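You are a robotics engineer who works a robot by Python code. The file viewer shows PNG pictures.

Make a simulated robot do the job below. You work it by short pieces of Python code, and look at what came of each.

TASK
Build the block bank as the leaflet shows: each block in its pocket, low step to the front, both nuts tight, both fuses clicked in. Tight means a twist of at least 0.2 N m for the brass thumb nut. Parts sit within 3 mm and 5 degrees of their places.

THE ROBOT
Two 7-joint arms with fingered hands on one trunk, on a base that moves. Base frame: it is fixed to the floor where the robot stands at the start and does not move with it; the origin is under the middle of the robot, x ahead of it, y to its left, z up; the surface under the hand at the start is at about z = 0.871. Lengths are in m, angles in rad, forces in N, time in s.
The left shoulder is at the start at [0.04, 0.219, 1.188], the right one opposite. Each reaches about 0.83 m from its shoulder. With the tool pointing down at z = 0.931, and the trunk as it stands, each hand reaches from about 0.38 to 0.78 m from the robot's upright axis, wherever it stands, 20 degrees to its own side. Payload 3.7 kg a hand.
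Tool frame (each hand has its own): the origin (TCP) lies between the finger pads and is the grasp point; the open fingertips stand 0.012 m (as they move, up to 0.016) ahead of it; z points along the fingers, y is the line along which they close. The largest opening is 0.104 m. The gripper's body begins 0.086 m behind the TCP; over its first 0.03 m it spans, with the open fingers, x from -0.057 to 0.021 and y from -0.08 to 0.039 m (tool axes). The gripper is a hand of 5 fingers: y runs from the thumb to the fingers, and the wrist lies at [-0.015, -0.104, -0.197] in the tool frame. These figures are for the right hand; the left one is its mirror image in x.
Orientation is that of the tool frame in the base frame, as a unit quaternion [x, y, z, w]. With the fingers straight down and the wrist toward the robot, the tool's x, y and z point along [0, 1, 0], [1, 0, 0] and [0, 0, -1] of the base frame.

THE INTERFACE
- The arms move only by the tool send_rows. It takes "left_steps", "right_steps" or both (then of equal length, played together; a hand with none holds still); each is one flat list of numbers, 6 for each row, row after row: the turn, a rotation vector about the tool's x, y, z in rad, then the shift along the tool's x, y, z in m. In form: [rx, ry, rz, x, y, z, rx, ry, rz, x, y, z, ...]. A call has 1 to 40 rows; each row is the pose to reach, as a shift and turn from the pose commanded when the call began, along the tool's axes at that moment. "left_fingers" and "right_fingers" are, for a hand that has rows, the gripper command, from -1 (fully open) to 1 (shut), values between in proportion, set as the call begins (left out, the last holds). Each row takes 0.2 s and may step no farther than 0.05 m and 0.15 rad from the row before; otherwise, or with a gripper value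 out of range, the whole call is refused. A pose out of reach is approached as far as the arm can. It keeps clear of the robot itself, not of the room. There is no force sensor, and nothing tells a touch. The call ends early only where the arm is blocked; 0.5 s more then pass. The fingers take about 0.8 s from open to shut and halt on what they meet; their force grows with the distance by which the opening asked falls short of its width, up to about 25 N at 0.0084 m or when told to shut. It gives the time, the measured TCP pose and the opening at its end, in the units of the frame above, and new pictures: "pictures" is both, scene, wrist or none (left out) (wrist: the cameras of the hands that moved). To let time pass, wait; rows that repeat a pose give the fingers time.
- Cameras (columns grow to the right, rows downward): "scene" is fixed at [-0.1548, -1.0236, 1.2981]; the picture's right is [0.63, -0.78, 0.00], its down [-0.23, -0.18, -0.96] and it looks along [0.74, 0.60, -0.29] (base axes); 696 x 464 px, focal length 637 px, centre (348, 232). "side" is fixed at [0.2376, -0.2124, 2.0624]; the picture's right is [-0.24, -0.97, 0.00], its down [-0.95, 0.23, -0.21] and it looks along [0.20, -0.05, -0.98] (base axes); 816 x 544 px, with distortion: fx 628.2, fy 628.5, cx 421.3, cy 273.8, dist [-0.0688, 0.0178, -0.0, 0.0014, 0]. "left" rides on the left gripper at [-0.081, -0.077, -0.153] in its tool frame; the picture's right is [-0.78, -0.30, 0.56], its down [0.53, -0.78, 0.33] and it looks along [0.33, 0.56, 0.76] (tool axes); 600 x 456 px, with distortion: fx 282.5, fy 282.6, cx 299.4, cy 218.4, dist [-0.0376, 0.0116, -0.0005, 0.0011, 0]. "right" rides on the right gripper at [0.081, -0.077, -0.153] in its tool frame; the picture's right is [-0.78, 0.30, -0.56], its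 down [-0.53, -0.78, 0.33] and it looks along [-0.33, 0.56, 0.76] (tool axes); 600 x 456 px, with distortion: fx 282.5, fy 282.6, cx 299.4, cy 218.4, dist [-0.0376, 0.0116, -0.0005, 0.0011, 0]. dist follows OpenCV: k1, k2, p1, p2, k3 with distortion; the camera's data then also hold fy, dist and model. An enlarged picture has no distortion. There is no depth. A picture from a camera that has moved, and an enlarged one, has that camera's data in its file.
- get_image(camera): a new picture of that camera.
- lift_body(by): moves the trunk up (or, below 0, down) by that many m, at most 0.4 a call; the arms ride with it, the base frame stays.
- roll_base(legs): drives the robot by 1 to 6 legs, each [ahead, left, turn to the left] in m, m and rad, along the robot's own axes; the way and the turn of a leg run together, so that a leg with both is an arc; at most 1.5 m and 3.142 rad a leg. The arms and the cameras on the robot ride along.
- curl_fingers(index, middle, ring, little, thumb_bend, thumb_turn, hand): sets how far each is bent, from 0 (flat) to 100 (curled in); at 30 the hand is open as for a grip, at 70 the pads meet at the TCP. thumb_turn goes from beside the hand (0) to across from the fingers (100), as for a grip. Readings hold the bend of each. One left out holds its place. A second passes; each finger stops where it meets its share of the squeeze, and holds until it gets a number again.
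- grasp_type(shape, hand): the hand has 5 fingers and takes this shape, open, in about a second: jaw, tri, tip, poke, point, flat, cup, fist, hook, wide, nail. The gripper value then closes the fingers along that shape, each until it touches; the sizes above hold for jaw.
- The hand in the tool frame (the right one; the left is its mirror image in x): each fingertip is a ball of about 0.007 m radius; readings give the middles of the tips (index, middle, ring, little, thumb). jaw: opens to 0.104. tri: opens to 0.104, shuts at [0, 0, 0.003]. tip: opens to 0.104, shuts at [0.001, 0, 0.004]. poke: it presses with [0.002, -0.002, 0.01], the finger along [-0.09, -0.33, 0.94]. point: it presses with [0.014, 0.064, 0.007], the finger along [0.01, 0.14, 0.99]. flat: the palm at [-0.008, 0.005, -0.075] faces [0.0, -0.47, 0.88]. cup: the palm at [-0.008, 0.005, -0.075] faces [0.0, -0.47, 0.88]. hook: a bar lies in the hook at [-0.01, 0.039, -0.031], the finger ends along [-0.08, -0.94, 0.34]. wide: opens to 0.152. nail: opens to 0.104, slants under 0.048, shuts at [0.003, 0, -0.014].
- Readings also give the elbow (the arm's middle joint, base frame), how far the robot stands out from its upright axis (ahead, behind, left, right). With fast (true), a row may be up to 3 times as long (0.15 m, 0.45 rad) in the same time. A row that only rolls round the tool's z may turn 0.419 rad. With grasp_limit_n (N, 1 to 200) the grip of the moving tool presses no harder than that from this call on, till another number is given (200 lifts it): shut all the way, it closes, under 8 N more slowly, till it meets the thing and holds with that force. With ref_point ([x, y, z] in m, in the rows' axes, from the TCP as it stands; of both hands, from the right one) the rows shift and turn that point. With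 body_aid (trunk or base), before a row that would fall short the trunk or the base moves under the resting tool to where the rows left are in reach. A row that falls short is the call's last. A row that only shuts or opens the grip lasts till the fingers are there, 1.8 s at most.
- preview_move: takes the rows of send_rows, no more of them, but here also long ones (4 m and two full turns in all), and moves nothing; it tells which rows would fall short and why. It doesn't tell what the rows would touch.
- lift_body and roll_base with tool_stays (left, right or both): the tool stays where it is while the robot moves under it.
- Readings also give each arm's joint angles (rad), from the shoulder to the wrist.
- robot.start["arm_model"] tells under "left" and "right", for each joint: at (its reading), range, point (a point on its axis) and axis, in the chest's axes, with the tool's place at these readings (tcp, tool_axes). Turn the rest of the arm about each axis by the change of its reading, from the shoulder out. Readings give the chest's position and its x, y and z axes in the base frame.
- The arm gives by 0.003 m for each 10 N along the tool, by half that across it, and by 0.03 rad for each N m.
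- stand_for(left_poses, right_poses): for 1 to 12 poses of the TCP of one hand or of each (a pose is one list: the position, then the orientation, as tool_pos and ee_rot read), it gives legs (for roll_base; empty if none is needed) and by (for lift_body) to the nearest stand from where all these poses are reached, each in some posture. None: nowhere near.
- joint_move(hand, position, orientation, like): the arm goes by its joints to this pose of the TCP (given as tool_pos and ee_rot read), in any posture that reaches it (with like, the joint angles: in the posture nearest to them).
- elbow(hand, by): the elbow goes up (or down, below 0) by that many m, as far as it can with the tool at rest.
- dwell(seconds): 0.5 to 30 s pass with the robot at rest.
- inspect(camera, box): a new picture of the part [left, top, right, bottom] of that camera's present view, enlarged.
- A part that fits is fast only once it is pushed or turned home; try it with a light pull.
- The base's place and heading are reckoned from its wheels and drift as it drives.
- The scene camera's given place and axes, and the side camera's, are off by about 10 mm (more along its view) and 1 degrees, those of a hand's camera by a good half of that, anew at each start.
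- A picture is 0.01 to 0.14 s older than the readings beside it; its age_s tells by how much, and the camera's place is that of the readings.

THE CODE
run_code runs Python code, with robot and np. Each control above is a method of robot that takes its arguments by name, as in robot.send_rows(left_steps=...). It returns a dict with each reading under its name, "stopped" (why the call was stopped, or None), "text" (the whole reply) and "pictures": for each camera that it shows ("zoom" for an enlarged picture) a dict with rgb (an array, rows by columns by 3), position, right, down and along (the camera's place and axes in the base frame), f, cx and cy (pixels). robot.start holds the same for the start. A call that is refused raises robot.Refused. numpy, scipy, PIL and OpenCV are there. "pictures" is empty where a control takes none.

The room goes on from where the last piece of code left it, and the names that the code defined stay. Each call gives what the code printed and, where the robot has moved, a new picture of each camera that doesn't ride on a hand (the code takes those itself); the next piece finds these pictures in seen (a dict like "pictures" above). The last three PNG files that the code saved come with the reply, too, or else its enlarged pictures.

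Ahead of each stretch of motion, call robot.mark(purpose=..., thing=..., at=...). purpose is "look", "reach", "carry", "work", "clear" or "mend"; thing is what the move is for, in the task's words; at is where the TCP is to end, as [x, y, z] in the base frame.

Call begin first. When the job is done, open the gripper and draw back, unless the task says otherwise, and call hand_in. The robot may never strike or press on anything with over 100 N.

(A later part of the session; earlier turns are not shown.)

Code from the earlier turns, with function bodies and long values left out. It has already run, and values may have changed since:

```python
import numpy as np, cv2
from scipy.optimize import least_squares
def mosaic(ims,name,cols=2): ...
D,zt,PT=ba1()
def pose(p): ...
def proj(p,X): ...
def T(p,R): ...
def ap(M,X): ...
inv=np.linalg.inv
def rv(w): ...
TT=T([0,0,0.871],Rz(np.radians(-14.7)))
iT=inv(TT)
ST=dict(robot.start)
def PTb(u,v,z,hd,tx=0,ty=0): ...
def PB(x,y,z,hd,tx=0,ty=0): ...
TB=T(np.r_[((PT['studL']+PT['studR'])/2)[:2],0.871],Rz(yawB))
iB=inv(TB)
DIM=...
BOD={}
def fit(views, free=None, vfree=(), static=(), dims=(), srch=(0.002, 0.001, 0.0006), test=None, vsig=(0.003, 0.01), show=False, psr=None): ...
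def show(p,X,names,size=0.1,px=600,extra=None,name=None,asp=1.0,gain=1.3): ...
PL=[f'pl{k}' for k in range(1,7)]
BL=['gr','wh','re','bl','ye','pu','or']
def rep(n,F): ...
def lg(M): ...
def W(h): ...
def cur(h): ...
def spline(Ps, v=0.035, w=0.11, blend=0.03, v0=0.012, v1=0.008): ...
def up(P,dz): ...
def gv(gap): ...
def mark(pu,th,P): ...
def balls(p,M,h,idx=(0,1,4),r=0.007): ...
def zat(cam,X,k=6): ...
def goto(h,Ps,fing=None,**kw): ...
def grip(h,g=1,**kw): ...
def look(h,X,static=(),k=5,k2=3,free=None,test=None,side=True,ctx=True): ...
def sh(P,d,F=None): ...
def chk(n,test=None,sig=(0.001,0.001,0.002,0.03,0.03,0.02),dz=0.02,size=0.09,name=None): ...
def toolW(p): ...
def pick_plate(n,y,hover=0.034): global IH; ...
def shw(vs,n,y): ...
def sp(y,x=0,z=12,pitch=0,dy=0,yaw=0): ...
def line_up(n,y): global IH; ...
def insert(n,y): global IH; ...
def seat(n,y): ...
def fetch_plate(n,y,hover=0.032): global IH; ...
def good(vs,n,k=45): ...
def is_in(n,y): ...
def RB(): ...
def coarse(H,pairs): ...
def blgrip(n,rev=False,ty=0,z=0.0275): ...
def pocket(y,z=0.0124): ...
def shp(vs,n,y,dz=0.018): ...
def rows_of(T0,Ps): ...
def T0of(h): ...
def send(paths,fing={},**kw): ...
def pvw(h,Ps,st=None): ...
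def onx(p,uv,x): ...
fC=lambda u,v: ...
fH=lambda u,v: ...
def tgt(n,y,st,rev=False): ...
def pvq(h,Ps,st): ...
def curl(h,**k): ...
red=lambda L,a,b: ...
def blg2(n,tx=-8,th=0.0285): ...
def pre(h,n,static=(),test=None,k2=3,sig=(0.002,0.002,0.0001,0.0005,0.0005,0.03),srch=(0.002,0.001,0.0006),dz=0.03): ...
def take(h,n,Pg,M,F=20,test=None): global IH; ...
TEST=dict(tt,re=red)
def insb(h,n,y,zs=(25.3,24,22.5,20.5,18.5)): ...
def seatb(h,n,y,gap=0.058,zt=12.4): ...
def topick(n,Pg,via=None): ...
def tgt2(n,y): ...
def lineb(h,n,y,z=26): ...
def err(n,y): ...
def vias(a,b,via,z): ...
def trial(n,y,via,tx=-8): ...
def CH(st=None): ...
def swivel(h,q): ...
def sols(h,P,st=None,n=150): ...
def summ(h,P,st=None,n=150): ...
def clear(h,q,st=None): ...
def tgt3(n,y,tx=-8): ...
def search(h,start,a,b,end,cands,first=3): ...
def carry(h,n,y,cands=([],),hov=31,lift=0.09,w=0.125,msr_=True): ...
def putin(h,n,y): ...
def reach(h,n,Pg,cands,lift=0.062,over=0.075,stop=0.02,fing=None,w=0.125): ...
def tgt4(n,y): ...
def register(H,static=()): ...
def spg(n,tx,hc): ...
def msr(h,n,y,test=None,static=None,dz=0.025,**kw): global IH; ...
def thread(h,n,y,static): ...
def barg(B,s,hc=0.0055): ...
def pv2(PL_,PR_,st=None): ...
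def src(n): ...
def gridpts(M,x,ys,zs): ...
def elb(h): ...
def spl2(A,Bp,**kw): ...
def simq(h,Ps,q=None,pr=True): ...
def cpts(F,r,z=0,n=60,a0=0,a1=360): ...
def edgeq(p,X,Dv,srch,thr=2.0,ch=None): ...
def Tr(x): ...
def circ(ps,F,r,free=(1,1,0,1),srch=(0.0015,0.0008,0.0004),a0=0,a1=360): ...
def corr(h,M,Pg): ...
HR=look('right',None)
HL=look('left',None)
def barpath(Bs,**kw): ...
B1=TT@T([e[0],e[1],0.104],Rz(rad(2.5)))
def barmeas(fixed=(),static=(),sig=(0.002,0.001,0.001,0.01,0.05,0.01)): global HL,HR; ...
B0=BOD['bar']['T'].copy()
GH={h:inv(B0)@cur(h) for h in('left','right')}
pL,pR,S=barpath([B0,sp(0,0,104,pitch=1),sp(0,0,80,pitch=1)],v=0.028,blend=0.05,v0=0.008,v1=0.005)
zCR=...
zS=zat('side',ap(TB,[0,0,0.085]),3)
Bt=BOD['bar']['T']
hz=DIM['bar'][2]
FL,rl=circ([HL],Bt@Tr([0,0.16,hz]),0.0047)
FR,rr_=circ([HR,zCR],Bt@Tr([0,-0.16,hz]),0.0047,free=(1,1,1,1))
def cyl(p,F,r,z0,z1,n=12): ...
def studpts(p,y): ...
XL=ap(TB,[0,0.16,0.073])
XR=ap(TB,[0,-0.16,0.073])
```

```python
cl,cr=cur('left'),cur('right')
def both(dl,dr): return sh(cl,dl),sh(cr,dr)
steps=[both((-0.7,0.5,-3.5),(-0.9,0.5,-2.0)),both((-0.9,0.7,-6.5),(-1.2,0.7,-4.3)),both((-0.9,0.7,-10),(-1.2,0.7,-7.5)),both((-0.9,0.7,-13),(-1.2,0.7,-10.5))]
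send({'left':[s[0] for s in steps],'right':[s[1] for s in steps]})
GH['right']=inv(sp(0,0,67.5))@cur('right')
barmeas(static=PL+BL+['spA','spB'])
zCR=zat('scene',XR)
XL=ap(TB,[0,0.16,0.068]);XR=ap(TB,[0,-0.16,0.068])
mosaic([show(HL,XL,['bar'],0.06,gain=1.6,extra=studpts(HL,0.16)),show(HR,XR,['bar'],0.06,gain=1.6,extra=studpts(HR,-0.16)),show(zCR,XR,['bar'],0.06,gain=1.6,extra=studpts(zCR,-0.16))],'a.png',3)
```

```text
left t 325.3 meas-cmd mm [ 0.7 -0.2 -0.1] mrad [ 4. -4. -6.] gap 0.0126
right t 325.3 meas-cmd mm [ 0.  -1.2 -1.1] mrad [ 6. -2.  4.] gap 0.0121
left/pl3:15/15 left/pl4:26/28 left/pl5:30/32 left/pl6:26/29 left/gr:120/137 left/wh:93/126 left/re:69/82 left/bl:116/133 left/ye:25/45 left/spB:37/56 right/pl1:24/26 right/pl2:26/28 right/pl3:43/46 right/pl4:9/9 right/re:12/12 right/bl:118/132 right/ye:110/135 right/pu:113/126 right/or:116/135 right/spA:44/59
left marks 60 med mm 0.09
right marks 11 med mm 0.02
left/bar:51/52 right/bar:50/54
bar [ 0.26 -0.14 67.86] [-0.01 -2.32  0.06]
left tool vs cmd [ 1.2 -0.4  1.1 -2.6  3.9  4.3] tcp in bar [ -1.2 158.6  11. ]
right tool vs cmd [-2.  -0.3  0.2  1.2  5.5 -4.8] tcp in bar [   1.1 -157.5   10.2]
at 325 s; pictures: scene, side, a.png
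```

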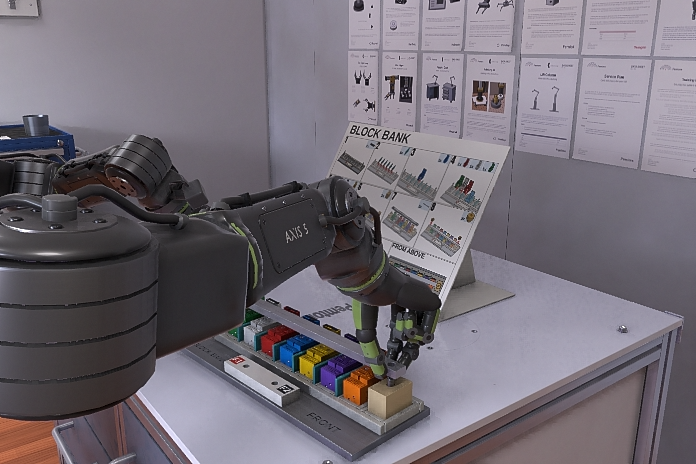

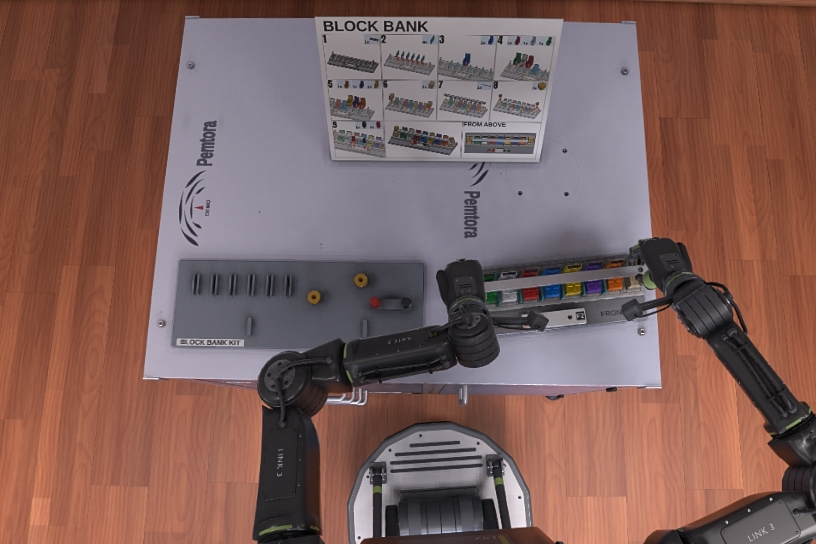

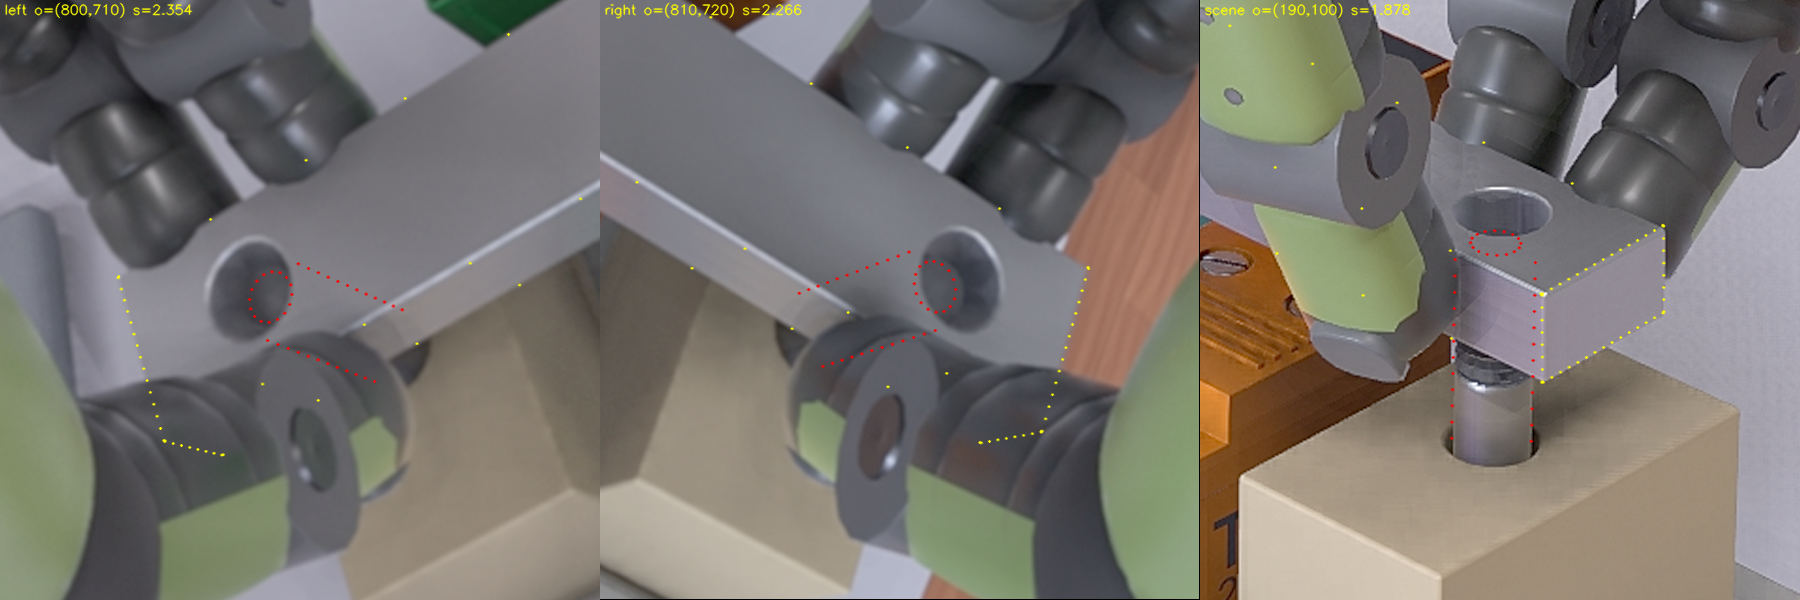

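```python
cl,cr=cur('left'),cur('right')
steps=[both((0,0,-4),(0,0,-4)),both((-0.1,0,-8.5),(-0.1,0,-8)),both((-0.2,0,-12.8),(-0.2,0,-12.1))]
send({'left':[s[0] for s in steps],'right':[s[1] for s in steps]})
mark('clear','bar',up(cur('right'),0.05))
send({'left':[cur('left')],'right':[cur('right')]},{'left':gv(0.028),'right':gv(0.028)})
GH['right']=inv(sp(0,0,52))@cur('right')
barmeas(static=PL+BL+['spA','spB'])
zCR=zat('scene',XR)
fit([HL,HR,zCR],{'bar':[0.002,0.001,0.001,0.01,0.05,0.01]},srch=(0.001,0.0006),show=True);rep('bar',TB)
XL=ap(TB,[0,0.16,0.06]);XR=ap(TB,[0,-0.16,0.06])
mosaic([show(HL,XL,['bar'],0.06,gain=1.6,extra=studpts(HL,0.16)),show(HR,XR,['bar'],0.06,gain=1.6,extra=studpts(HR,-0.16)),show(zCR,XR,['bar'],0.06,gain=1.6,extra=studpts(zCR,-0.16))],'a.png',3)
```

```text
left t 326.3 meas-cmd mm [ 1.1 -2.3 -1.2] mrad [ 4. -4. -6.] gap 0.0126
right t 326.3 meas-cmd mm [ 0.  -1.7 -1.2] mrad [ 6. -2.  4.] gap 0.012
left t 327.6 meas-cmd mm [ 0.9 -1.  -2. ] mrad [ 6. -2.  3.] gap 0.0282
right t 327.6 meas-cmd mm [ 0.1 -1.4 -0.7] mrad [ 6. -2.  5.] gap 0.0291
left/pl3:6/6 left/pl4:28/30 left/pl5:28/32 left/pl6:17/27 left/gr:128/155 left/wh:94/141 left/re:60/72 left/bl:129/162 left/ye:33/57 left/spB:42/56 right/pl1:26/30 right/pl2:27/29 right/pl3:39/42 right/pl4:6/6 right/re:24/25 right/bl:121/154 right/ye:116/164 right/pu:118/145 right/or:127/163 right/spA:46/55
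left marks 56 med mm 0.1
right marks 10 med mm 0.03
left/bar:59/61 right/bar:60/65
bar [-0.13 -0.12 52.02] [-0.08 -0.99  0.03]
left tool vs cmd [ 1.1 -0.4  1.3 -3.1  4.3 -3.8] tcp in bar [ -1.3 158.5  13.9]
right tool vs cmd [-1.3 -0.  -0.3  1.4  5.8 -5.8] tcp in bar [   1.5 -156.8   14.3]
left/bar:60/62 right/bar:59/65 scene/bar:41/49
bar [-0.19 -0.14 52.05] [-0.07 -0.58  0.03]
at 328 s; pictures: scene, side, a.png
```

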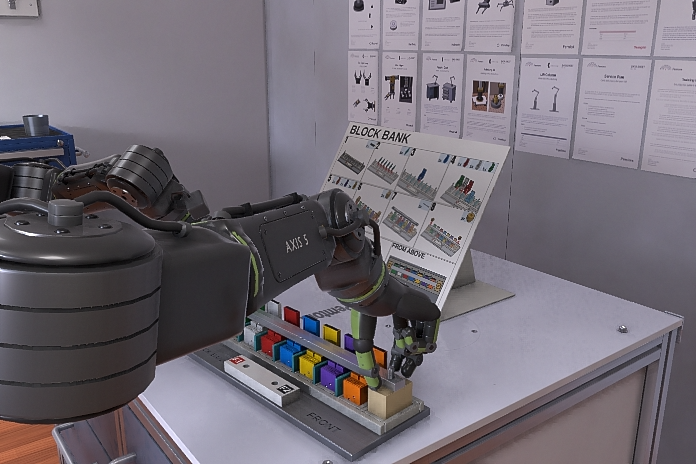

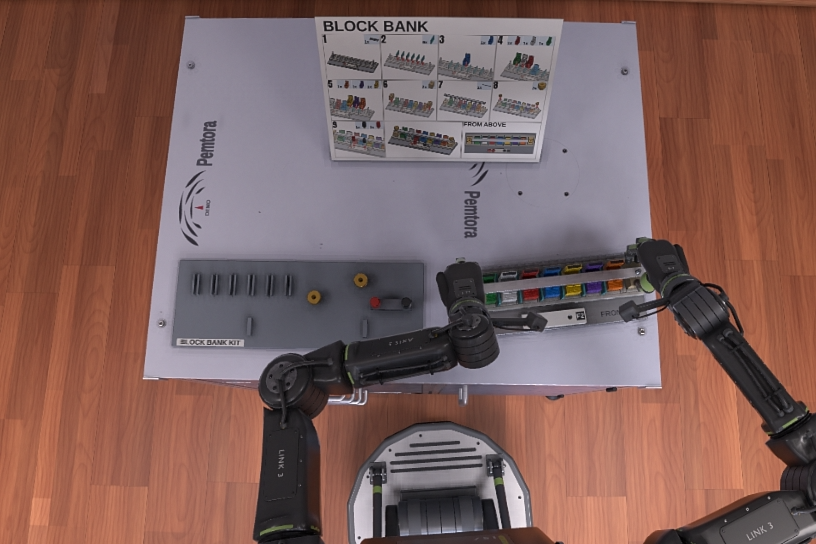

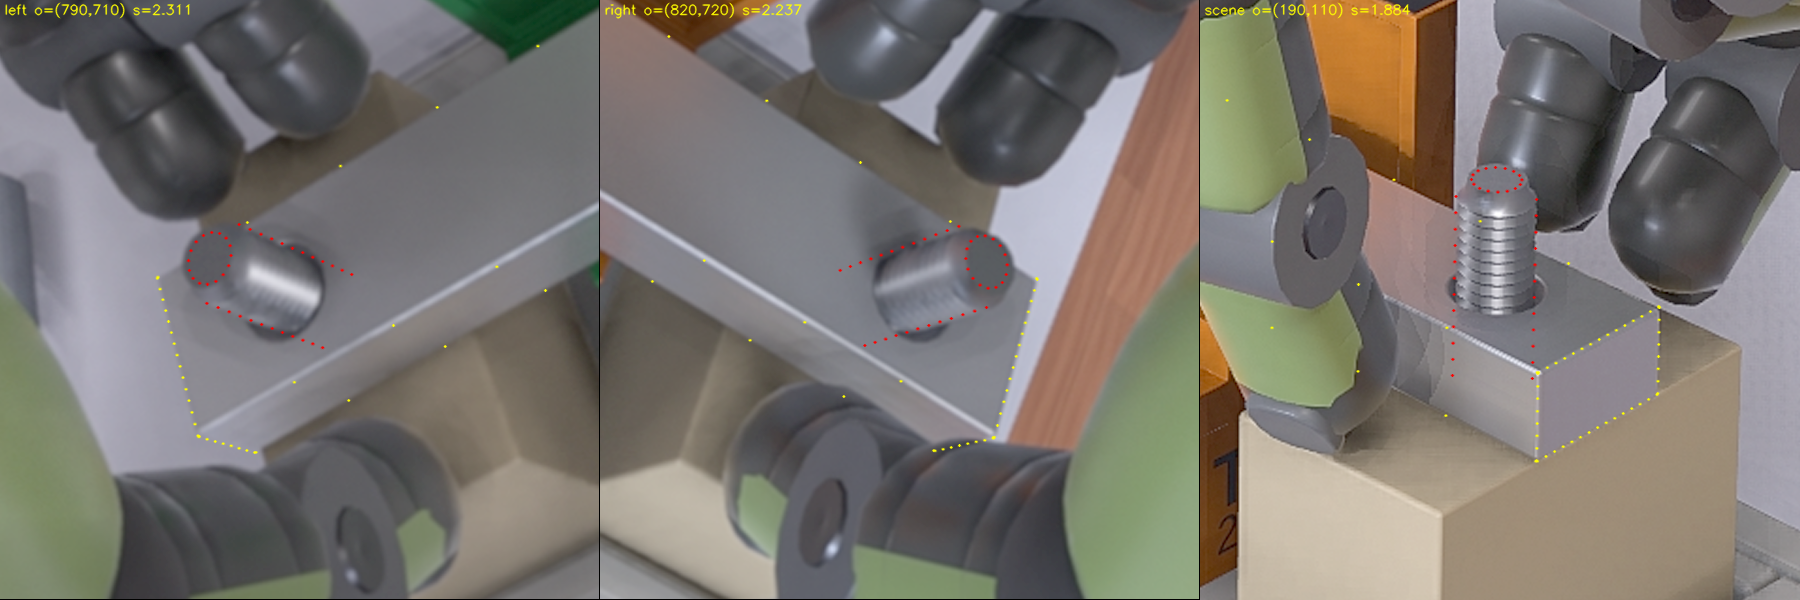

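```python
BOD['bar']['T']=sp(0,0,52,dy=-0.1)
print([ (k,ST[k]) for k in ST if 'allow' in k],np.round(ST['right_joint angles'],2))
c=cur('right')
def rollp(y,z,h0,h1,st=20): return [PB(0,y,z,h) for h in np.linspace(h0,h1,int(abs(h1-h0)/st)+1)]
for y in(-0.16,0.16):
    pre_=[up(c,0.05),PB(0,y,0.12,0),PB(0,y,0.088,0)]
    for h1 in(170,-170):
        Ps=pre_+rollp(y,0.088,0,h1,10)[1:]
        print(y,h1,end=' ');pvw('right',Ps)
print('scene cam',ap(iT,pose(zCR)[0]))
q=simq('right',[c,up(c,0.03)],pr=False)[-1]
simq('right',rollp(-0.16,0.088,0,140),q);simq('right',rollp(-0.16,0.088,0,-120),q);
```

```text
[("left joints allow a turn about the tool's z of", [2.793, -1.571]), ("right joints allow a turn about the tool's z of", [2.793, -2.967])] [ 1.37  1.32 -1.51  1.82  1.11 -0.85  0.6 ]
-0.16 170 every row is in reach
-0.16 -170 every row is in reach
0.16 170 right hand would fall short: row 2, 3, 4, 5, 6 (row 2: the arm would meet the other arm; short by 0.029 m and 0.0 rad; another posture of the arm reaches the last pose; with body_aid the robot looks for a place from which the rows are in reach)
0.16 -170 right hand would fall short: row 2, 3, 4, 5, 6, 7, 8, 9, 10, 11, 12, 13, 14, 15, 16, 17, 18, 19, 20 (row 2: the arm would meet the other arm; short by 0.029 m and 0.0 rad; another posture of the arm reaches the last pose; with body_aid the robot looks for a place from which the rows are in reach)
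scene cam [ 0.1169 -1.0277  0.4228]
[ 540. -540.   88.] [ 1.42  1.33 -1.49  1.8   1.21 -0.94  0.54] elb [ 179. -704.  303.] wr [ 438. -568.  285.] 0.0
[ 540. -540.   88.] [ 1.41  1.33 -1.48  1.67  1.57 -0.87 -0.06] elb [ 180. -704.  303.] wr [ 454. -601.  285.] 0.1
[ 540. -540.   88.] [ 1.4   1.27 -1.45  1.5   1.89 -0.98 -0.64] elb [ 196. -697.  299.] wr [ 480. -627.  285.] 0.1
[ 540. -540.   88.] [ 1.39  1.17 -1.41  1.3   2.07 -1.2  -1.08] elb [ 223. -682.  294.] wr [ 514. -642.  285.] 0.0
[ 540. -540.   88.] [ 1.41  1.04 -1.4   1.07  2.13 -1.47 -1.45] elb [ 257. -658.  291.] wr [ 550. -645.  285.] 0.0
[ 540. -540.   88.] [ 1.44  0.89 -1.42  0.84  2.1  -1.72 -1.79] elb [ 292. -625.  291.] wr [ 586. -635.  285.] 0.0
[ 540. -540.   88.] [ 1.48  0.73 -1.46  0.63  2.02 -1.93 -2.16] elb [ 323. -586.  295.] wr [ 615. -614.  285.] 0.1
[ 540. -540.   88.] [ 1.66  0.56 -2.21  0.47  2.45 -1.96 -2.63] elb [ 349. -541.  328.] wr [ 636. -584.  285.] 0.2
[ 540. -540.   88.] [ 1.42  1.33 -1.49  1.8   1.21 -0.94  0.54] elb [ 179. -704.  303.] wr [ 438. -568.  285.] 0.0
[ 540. -540.   88.] [ 1.42  1.28 -1.5   1.87  0.97 -1.14  1.03] elb [ 194. -698.  301.] wr [ 435. -532.  285.] 0.0
[ 540. -540.   88.] [ 1.43  1.19 -1.5   1.87  0.87 -1.4   1.41] elb [ 219. -684.  298.] wr [ 444. -496.  285.] 0.0
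[ 540. -540.   88.] [ 1.43  1.08 -1.49  1.8   0.86 -1.65  1.72] elb [ 249. -665.  294.] wr [ 465. -466.  285.] 0.0
[ 540. -540.   88.] [ 1.43  0.96 -1.47  1.68  0.91 -1.85  1.99] elb [ 277. -641.  290.] wr [ 495. -445.  285.] 0.2
[ 540. -540.   88.] [ 1.52  0.86 -1.59  1.51  1.06 -1.96  2.28] elb [ 301. -617.  303.] wr [ 530. -435.  285.] 0.1
[ 540. -540.   88.] [ 1.67  0.75 -1.84  1.31  1.35 -1.94  2.55] elb [ 321. -590.  334.] wr [ 567. -438.  285.] 0.0
at 328 s; pictures: scene, side
```

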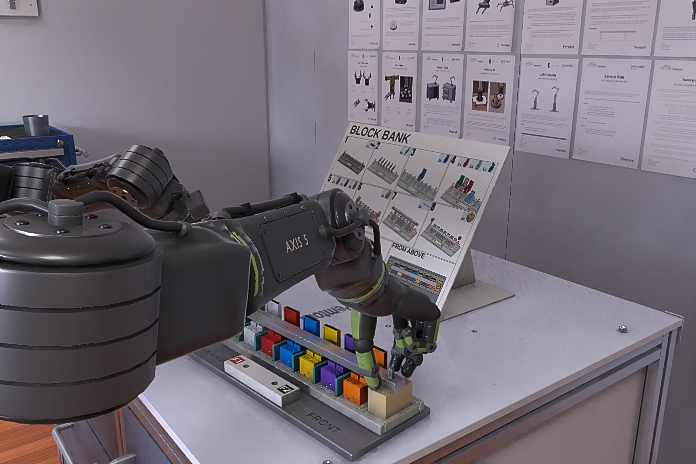

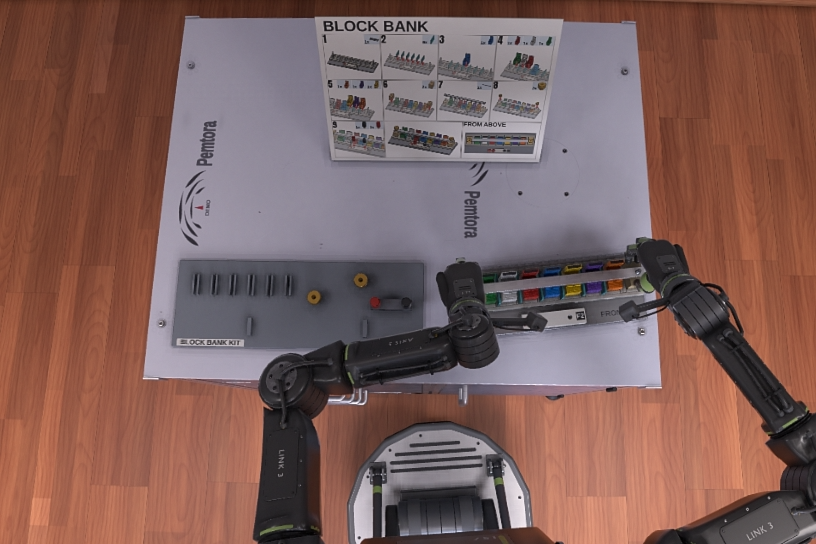

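```python
cl,cr=cur('left'),cur('right')
nB=ap(iT,PT['nutB']);nA=ap(iT,PT['nutA'])
def nutg(n,z,hd): return PTb(n[0],n[1],z,hd)@Tr([0,-0.0012,0])
PKL=PTb(0.36,0.40,0.19,-5)
pL,pR=spl2([cl,up(cl,0.06),PTb(0.46,0.0,0.16,0),PKL],[cr,up(cr,0.062),nutg(nB,0.125,75),nutg(nB,0.048,75)],blend=0.05,v=0.038)
print(len(pL));pv2(pL,pR)
for a,b in zip(pL,pR): print(np.round(ap(iT,a[:3,3])*1000),np.round(ap(iT,b[:3,3])*1000),round(np.linalg.norm(a[:3,3]-b[:3,3]),3))
q=simq('right',pR[::3]+[pR[-1]])[-1]
```

```text
22
['every row is in reach']
[ 498. -225.   83.] [ 541. -535.   81.] 0.313
[ 498. -225.  106.] [ 541. -535.  101.] 0.313
[ 496. -209.  129.] [ 540. -523.  122.] 0.317
[ 490. -173.  135.] [ 539. -494.  128.] 0.325
[ 483. -137.  140.] [ 538. -460.  128.] 0.328
[ 477. -101.  145.] [ 537. -426.  128.] 0.331
[471. -65. 151.] [ 536. -392.  127.] 0.334
[465. -29. 156.] [ 534. -358.  127.] 0.338
[458.   7. 160.] [ 533. -324.  127.] 0.341
[449.  43. 163.] [ 532. -290.  127.] 0.345
[440.  79. 166.] [ 531. -256.  126.] 0.349
[431. 115. 169.] [ 529. -222.  126.] 0.353
[422. 150. 171.] [ 528. -188.  126.] 0.357
[413. 186. 174.] [ 527. -154.  126.] 0.362
[404. 222. 177.] [ 526. -120.  126.] 0.366
[396. 258. 179.] [524. -86. 125.] 0.371
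[387. 294. 182.] [523. -54. 124.] 0.378
[379. 326. 184.] [522. -31. 113.] 0.392
[372. 353. 186.] [522. -24.  92.] 0.417
[367. 374. 188.] [522. -24.  72.] 0.443
[363. 390. 189.] [522. -24.  58.] 0.463
[360. 400. 190.] [522. -24.  48.] 0.476
[ 541. -535.   81.] [ 1.39  1.34 -1.5   1.83  1.14 -0.88  0.58] elb [ 176. -706.  301.] wr [ 431. -563.  274.] 0.0
[ 539. -494.  128.] [ 1.48  1.29 -1.45  1.88  1.22 -1.01  0.53] elb [ 193. -699.  309.] wr [ 433. -532.  321.] 0.1
[ 536. -392.  127.] [ 1.49  1.1  -1.45  1.91  1.23 -1.03  0.51] elb [ 245. -668.  305.] wr [ 443. -452.  322.] 0.0
[ 532. -290.  127.] [ 1.5   0.86 -1.46  1.85  1.27 -1.03  0.44] elb [ 301. -617.  303.] wr [ 457. -369.  322.] 0.0
[ 528. -188.  126.] [ 1.51  0.58 -1.46  1.69  1.34 -1.02  0.3 ] elb [ 347. -545.  301.] wr [ 475. -282.  322.] 0.0
[524. -86. 125.] [ 1.51  0.29 -1.46  1.41  1.47 -1.01  0.05] elb [ 374. -454.  299.] wr [ 496. -188.  322.] 0.0
[522. -24.  92.] [ 1.45  0.08 -1.46  1.17  1.53 -0.98 -0.18] elb [ 375. -390.  279.] wr [ 509. -129.  289.] 0.0
[522. -24.  48.] [ 1.38  0.08 -1.49  1.14  1.49 -0.91 -0.21] elb [ 371. -388.  256.] wr [ 509. -129.  245.] 0.1
[522. -24.  48.] [ 1.38  0.08 -1.49  1.14  1.49 -0.91 -0.21] elb [ 371. -388.  256.] wr [ 509. -129.  245.] 0.1
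at 328 s; pictures: scene, side
```

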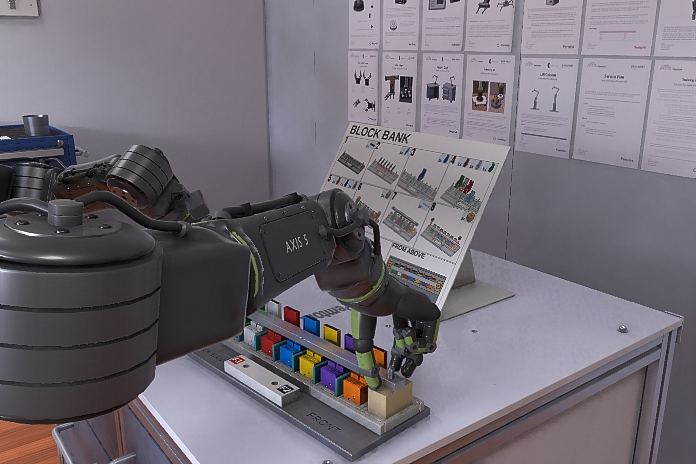

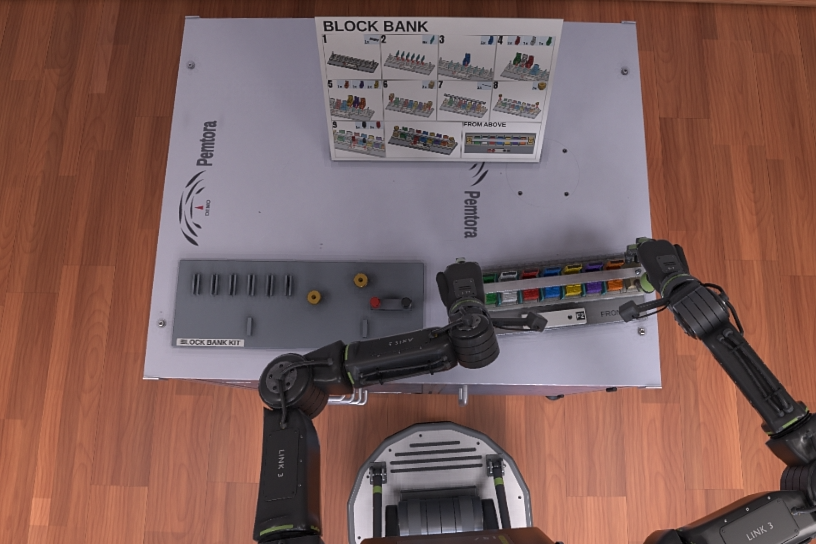

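```python
mark('reach','brass thumb nut',nutg(nB,0.029,75))
send({'left':pL,'right':pR},{'right':gv(0.036)})
print(elb('right'),np.round(ST['right_joint angles'],2),ST['right_fingertips'])
HR=look('right',None,k2=4);fit([HR],vfree=[HR],static=[],srch=(0.003,0.0015,0.0007),show=True)
print('tool vs cmd',np.round(lg(inv(cur('right'))@toolW(HR))*1000,1))
XN=PT['nutB']-[0,0,0.008];zC=zat('scene',XN);XA=PT['nutA']-[0,0,0.008];zSA=zat('side',XA);zCA=zat('scene',XA)
def nutpts(p,F,r=0.013,h0=0.009,h1=0.021,rb=0.0075): return np.r_[cpts(F,r-0.0008,h1,30)[0],cpts(F,0.0042,h1,14)[0],cyl(p,F,r,h0,h1-0.001,6)[0],cyl(p,F,rb,0,h0,5)[0]]
NB=TT@Tr([nB[0],nB[1],0.008]);NA=TT@Tr([nA[0],nA[1],0.008])
mosaic([show(HR,XN,[],0.08,extra=np.r_[nutpts(HR,NB),balls(HR,toolW(HR),'right')],gain=1.5),show(zC,XN,[],0.08,extra=nutpts(zC,NB),gain=1.5),show(zCA,XA,[],0.05,extra=nutpts(zCA,NA),gain=1.5),show(zSA,XA,[],0.05,extra=nutpts(zSA,NA),gain=1.5)],'a.png')
```

```text
left t 333.1 meas-cmd mm [ 0.6 -0.1 -0.8] mrad [ 3. -8.  0.] gap 0.0282
right t 333.1 meas-cmd mm [-0.7 -2.   1.8] mrad [ 4.  1. -1.] gap 0.036
[ 0.367 -0.393  0.256] [ 1.37  0.08 -1.47  1.14  1.48 -0.92 -0.22] [[0.0094, 0.0249, 0.0047], [-0.009, 0.0253, 0.004], [-0.025, -0.0076, -0.0554], [-0.0367, -0.0087, -0.0624], [-0.0001, -0.0261, 0.0029]]

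right marks 16 med mm 0.04
tool vs cmd [ 0.3 -1.2 -1.8 -1.7  2.7 -1.2]
at 333 s; pictures: scene, side, a.png
```

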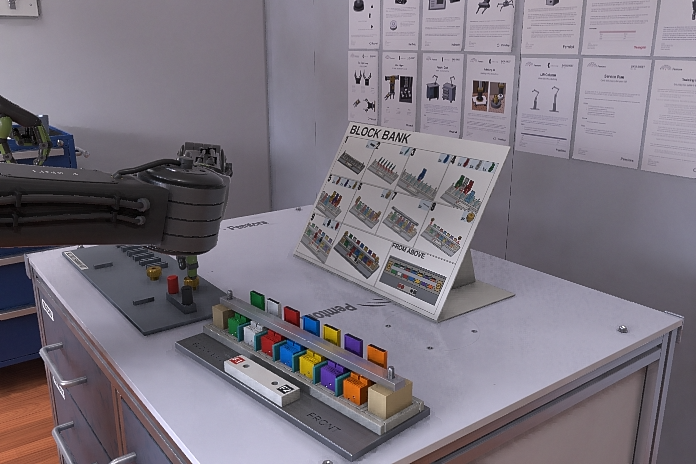

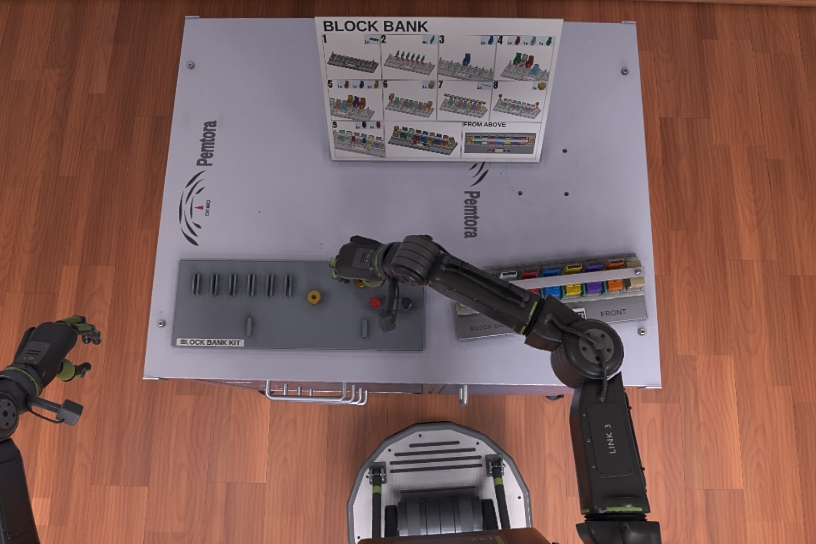

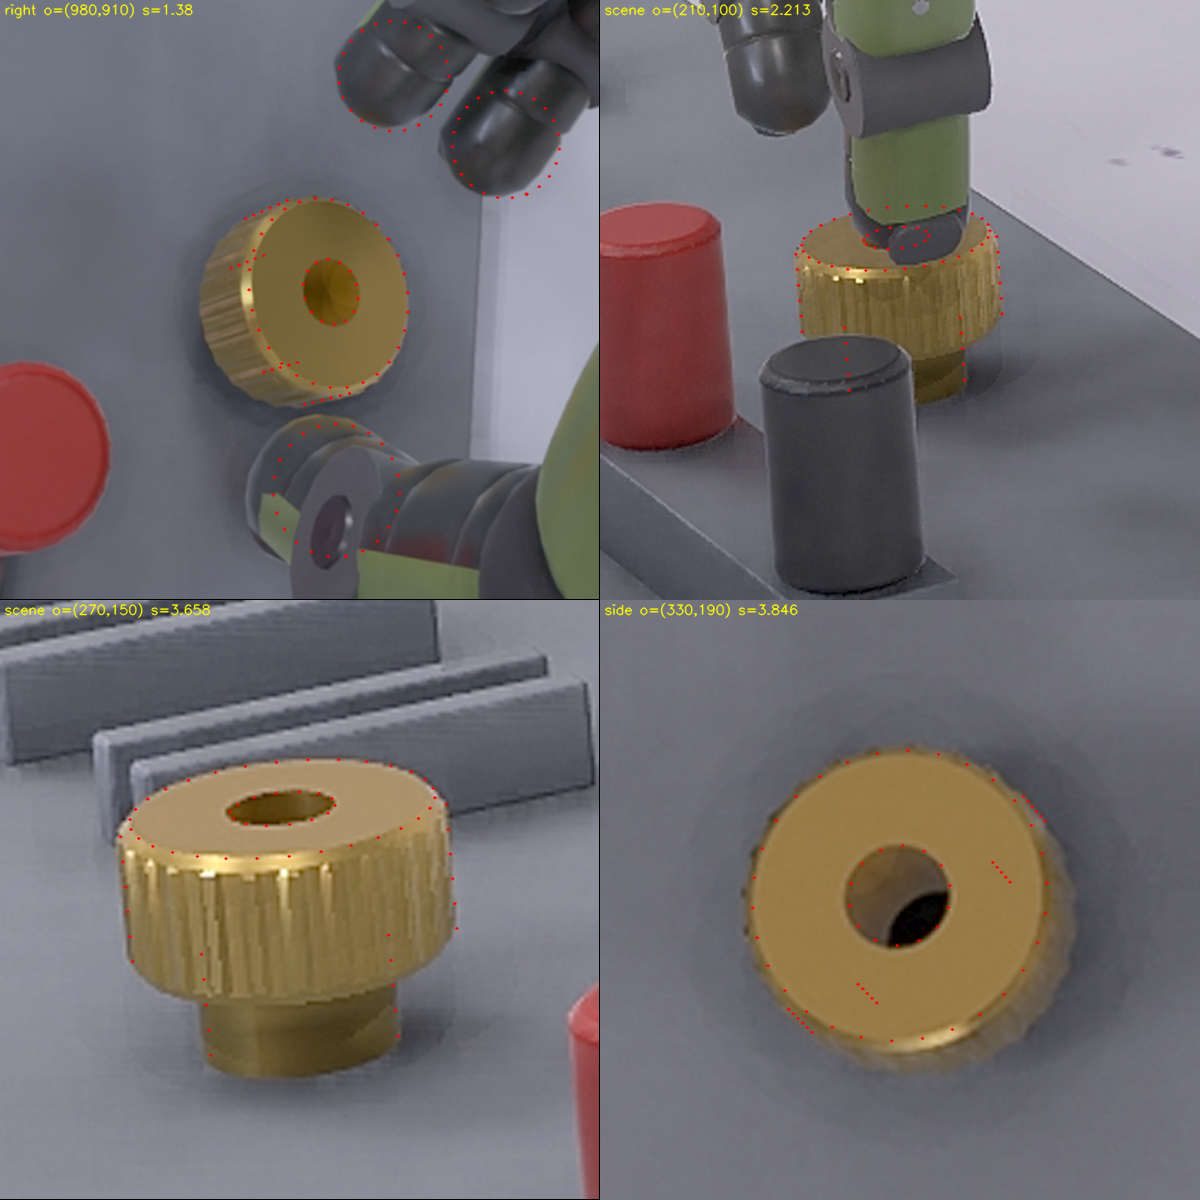

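```python
RD={'nut':dict(F=[('c',0.0044,0.021),('t',0.0122,0.021),('s',0.0129,0.010,0.0195),('b',0.0127,0.0085),('s',0.008,0.001,0.005),('b',0.0079,0.0)])}
def feats(p,F,kind,dd=None):
    o,_=pose(p);oo=ap(inv(F),o);a=np.degrees(np.arctan2(oo[1],oo[0]));X=[];D=[];I=[]
    for i,f in enumerate(RD[kind]['F']):
        f=list(f)
        if dd is not None:
            f[1]+=dd[2*i]
            if f[0]!='s': f[2]+=dd[2*i+1]
        if f[0]=='c': x,d=cpts(F,f[1],f[2],36,a,a+360)
        elif f[0]=='t': x,d=cpts(F,f[1],f[2],48,a,a+360)
        elif f[0]=='b': x,d=cpts(F,f[1],f[2],24,a-75,a+75)
        else: x,d=cyl(p,F,f[1],f[2],f[3],10)
        X.append(x);D.append(d);I+=[i]*len(x)
    return np.concatenate(X),np.concatenate(D),np.array(I)
def rfit(ps,F,kind,sig=(0.002,0.002,0.002,0.05,0.05),srch=(0.0015,0.0008,0.0004),dims=False,use=None,pr=True):
    nd=2*len(RD[kind]['F']) if dims else 0;sg=np.r_[sig,np.full(nd,0.0005)];x=np.zeros(5+nd)
    def Fx(x): y=x*sg;return F@T(y[:3],rv([y[3],y[4],0])),(y[5:] if dims else None)
    for sr in srch:
        G,dd=Fx(x);E=[]
        for p in ps:
            X,D,I=feats(p,G,kind,dd);q,nr,ok,ppm=edgeq(p,X,D,sr,thr=2.5)
            if use and p['cam'] in use: ok&=np.isin(I,use[p['cam']])
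            E.append((p,q,nr,ok,ppm,I))
        s0=max(sr/4,0.00012)
        def res(x,split=False):
            G,dd=Fx(x);r=[(((proj(p,feats(p,G,kind,dd)[0])-q)*nr).sum(1)/ppm/s0)[ok] for p,q,nr,ok,ppm,I in E]
            if split: return r
            return np.concatenate([np.sign(v)*np.sqrt(np.log1p(v*v))*0.6 for v in r]+[x])
        x=least_squares(res,x,max_nfev=20).x
    G,dd=Fx(x)
    if pr: print(' | '.join(e[0]['cam']+' '+' '.join(f"{(np.abs(v[e[5][e[3]]==i]*s0)<0.0002).sum()}/{(e[5]==i).sum()}" for i in range(len(RD[kind]['F']))) for e,v in zip(E,res(x,True))))
    if dims: print(np.round(dd*1000,2))
    return (G,dd) if dims else G
def rp(G,F=None,n=''):
    M=inv(TB if F is None else F)@G;z=M[:3,2]*np.sign(M[2,2]);print(n,np.round(M[:3,3]*1000,2),'tilt deg x,y',np.round(np.degrees(z[:2]),2))
def rshow(p,G,kind,size=0.06,px=600,extra=None,dz=0.012,names=[]):
    X=feats(p,G,kind)[0][::2];return show(p,ap(G,[0,0,dz]),names,size,px=px,extra=X if extra is None else np.r_[X,extra],gain=1.5)
NA,dd=rfit([zCA,zSA,HR],NA,'nut',sig=(0.002,0.002,0.0003,1e-4,1e-4),dims=True,use={'side':[0,1,2],'right':[0,1,2,3]});rp(NA,TT)
for i,f in enumerate(RD['nut']['F']):
    f=list(f);f[1]+=dd[2*i]
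    if f[0]!='s': f[2]+=dd[2*i+1]
    RD['nut']['F'][i]=tuple(f)
print(RD)
NB=rfit([zC,HR],NB,'nut',sig=(0.002,0.002,0.0003,1e-4,1e-4),use={'right':[0,1,2,3]});rp(NB,TT);rp(NB,toolW(HR))
mosaic([rshow(p,NA,'nut',0.05) for p in(zCA,zSA,HR)]+[rshow(HR,NB,'nut',0.05)],'a.png')
```

```text
scene 36/36 43/48 11/20 17/24 14/20 24/24 | side 36/36 36/48 17/20 0/24 0/20 0/24 | right 36/36 34/48 17/20 20/24 0/20 0/24
[-0.09  0.04 -0.15  0.07  0.11  0.   -0.16 -0.17 -0.12 -0.   -0.08  0.  ]
 [487.66  64.1    7.98] tilt deg x,y [0. 0.]
{'nut': {'F': [('c', np.float64(0.0043084298924731725), np.float64(0.021039895234404898)), ('t', np.float64(0.012047900987553458), np.float64(0.02106656895304834)), ('s', np.float64(0.01301360527762585), 0.01, 0.0195), ('b', np.float64(0.01253658076390168), np.float64(0.008331439742580053)), ('s', np.float64(0.007878687782477488), 0.001, 0.005), ('b', np.float64(0.007824551365857297), np.float64(4.364808151066267e-06))]}}
scene 8/36 27/48 16/20 7/24 8/20 11/24 | right 36/36 43/48 20/20 20/24 0/20 0/24
 [522.38 -23.46   8.13] tilt deg x,y [0. 0.]
 [-0.47  2.22 41.72] tilt deg x,y [-0.15 -0.1 ]
at 333 s; pictures: a.png
```

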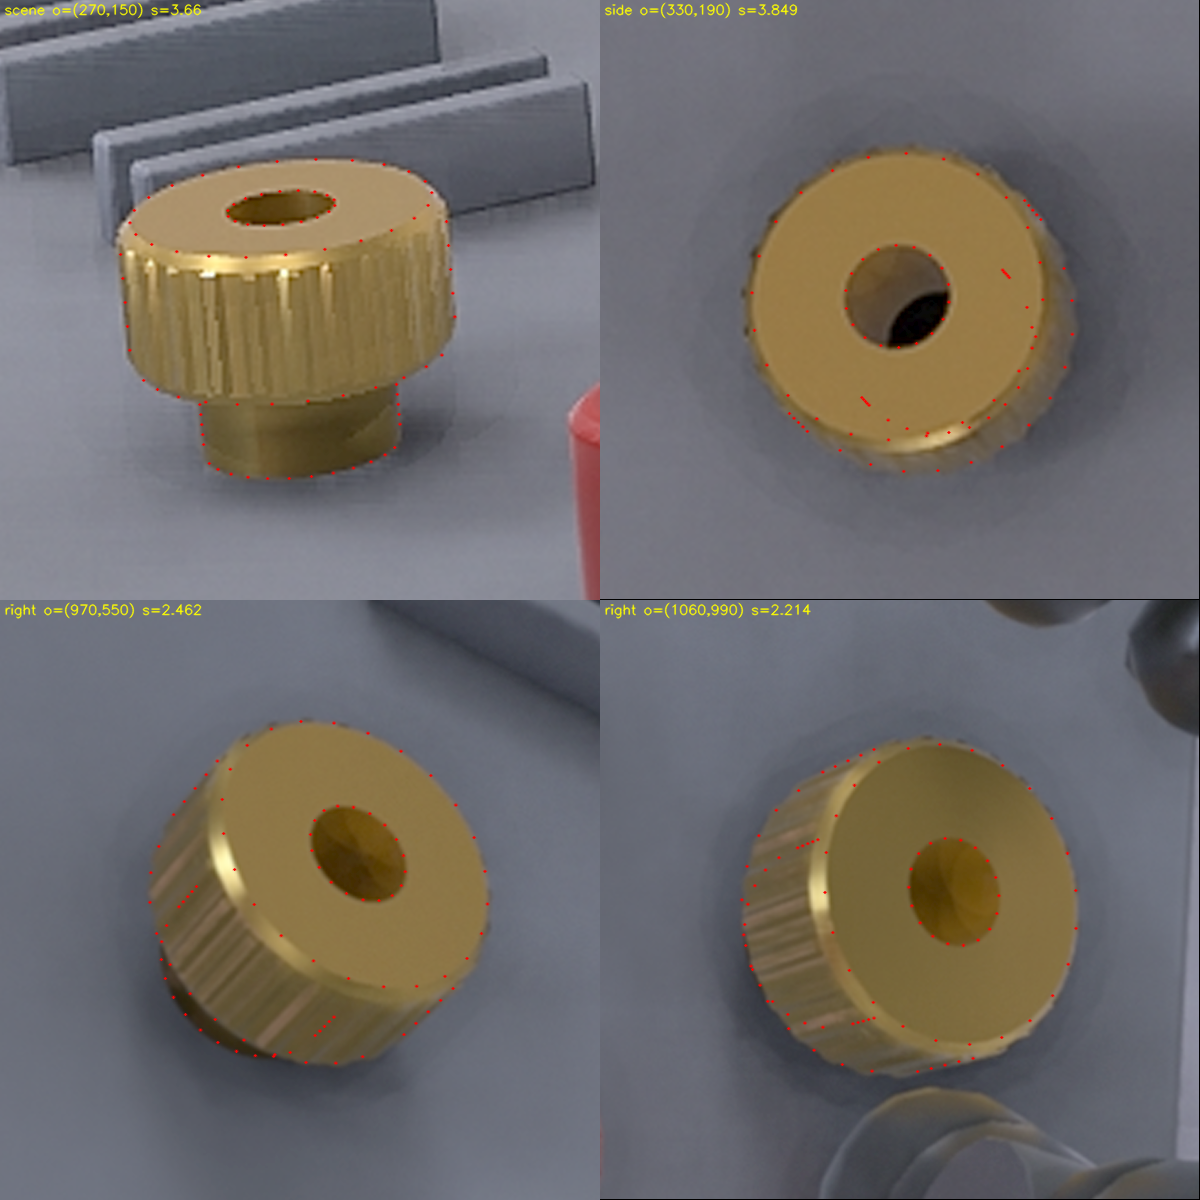

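```python
def tk(h,N,H,zt=0.0203,y=0.0012,F=15):
    d=ap(inv(toolW(H)),N[:3,3])-[0,y,zt];goto(h,[cur(h)@Tr(d)]);grip(h,1,grasp_limit_n=F);print(ST[h+'_fingertips'])
tk('right',NB,HR)
def hview(h='right',static=(),k2=4):
    H=look(h,None,k2=k2);fit([H],vfree=[H],static=static,srch=(0.003,0.0015,0.0007),show=True,test=TEST);print('tool vs cmd',np.round(lg(inv(cur(h))@toolW(H))*1000,1));return H
HR=hview();zC=zat('scene',XN)
NB=rfit([HR,zC],NB,'nut',use={'right':[0,1,2,3],'scene':[1,2,4,5]});rp(NB,TT);rp(NB,toolW(HR))
mosaic([rshow(p,NB,'nut',0.07,extra=balls(p,toolW(HR),'right')) for p in(HR,zC)],'a.png')
```

```text
right t 333.9 meas-cmd mm [-0.8 -1.7  0.4] mrad [ 3.  3. -1.] gap 0.036
right t 335.4 meas-cmd mm [-0.8 -1.8  0.7] mrad [ 2.  1. -1.] gap 0.0187
[[0.0091, 0.0138, 0.0042], [-0.0075, 0.0158, 0.0037], [-0.0246, -0.0072, -0.0598], [-0.0354, -0.0077, -0.0657], [0.0011, -0.0175, 0.0033]]

right marks 14 med mm 0.03
tool vs cmd [ 0.7 -0.4 -1.7 -1.4  2.9 -0.8]
right 36/36 41/48 10/20 13/24 0/20 0/24 | scene 0/36 13/48 12/20 0/24 9/20 12/24
 [522.66 -24.75   8.15] tilt deg x,y [1.03 0.97]
 [-0.92 -0.78 20.14] tilt deg x,y [ 0.58 -1.28]
at 335 s; pictures: scene, side, a.png
```

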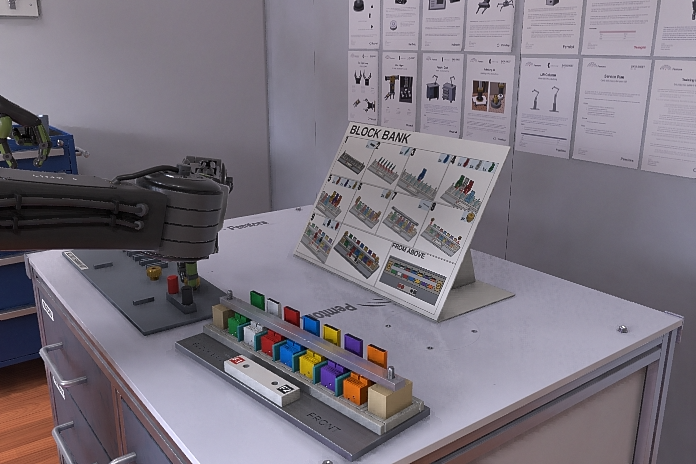

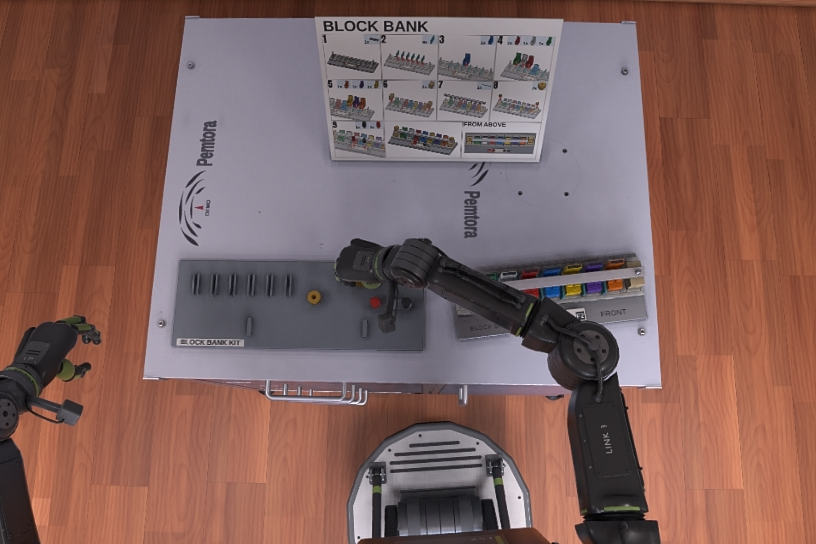

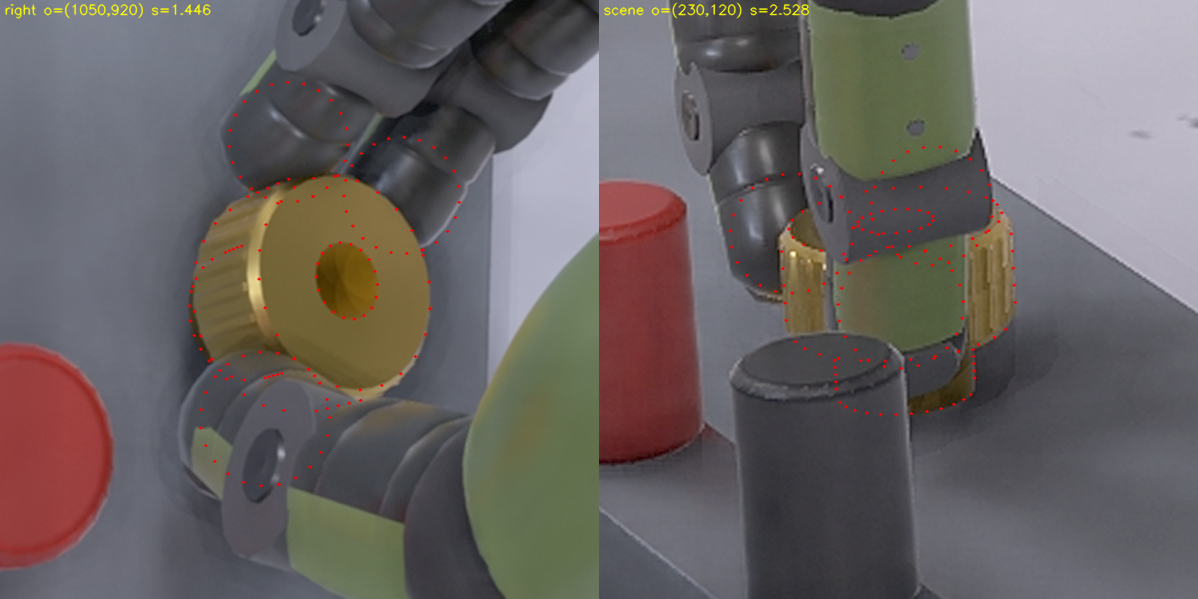

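```python
IH=inv(toolW(HR))@NB;c=cur('right')
def overstud(y,zb,hd): return PB(0,y,zb/1000+0.0202,hd)@Tr([0.0009,0.0008,0])
Ps=spline([c,up(c,0.098),overstud(-0.16,104,110),overstud(-0.16,79.5,110)],v=0.038,blend=0.05,v0=0.008,v1=0.006);print(len(Ps))
if pvw('right',Ps):
    mark('carry','brass thumb nut',overstud(-0.16,70,110));send({'right':Ps})
    print(elb('right'),np.round(ST['right_joint angles'],2))
    SB=PL+BL+['spA','spB','bar']
    HR=hview(static=SB);N=toolW(HR)@IH;XR=ap(TB,[0,-0.16,0.08]);zC=zat('scene',XR);zS=zat('side',XR)
    N=rfit([HR,zC],N,'nut',use={'right':[0,1,2,3]});rp(N);rp(N,toolW(HR))
    mosaic([rshow(p,N,'nut',0.07,extra=studpts(p,-0.16),dz=0.005) for p in(HR,zC,zS)],'a.png',3)
```

```text
21
every row is in reach
right t 340.2 meas-cmd mm [ 0.1 -2.5  0.4] mrad [-2. -0.  3.] gap 0.0172
[ 0.31  -0.604  0.286] [ 1.4   0.78 -1.2   0.71  1.9  -1.92 -1.94]
right/pl1:30/37 right/pl2:16/29 right/pl3:21/35 right/pl4:14/28 right/pl5:13/30 right/pl6:15/30 right/gr:62/133 right/wh:46/113 right/re:35/55 right/bl:45/71 right/ye:37/81 right/pu:56/89 right/or:62/120 right/spA:62/87 right/spB:43/70 right/bar:74/101
right marks 20 med mm 0.06
tool vs cmd [-0.8 -1.  -0.9 -4.2  2.1 -6.7]
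right 36/36 41/48 2/20 11/24 0/20 0/24 | scene 36/36 42/48 2/20 19/24 15/20 24/24
 [   2.43 -159.69   79.83] tilt deg x,y [0.99 0.6 ]
 [-2.52 -0.46 20.77] tilt deg x,y [ 1.02 -0.46]
at 340 s; pictures: scene, side, a.png
```

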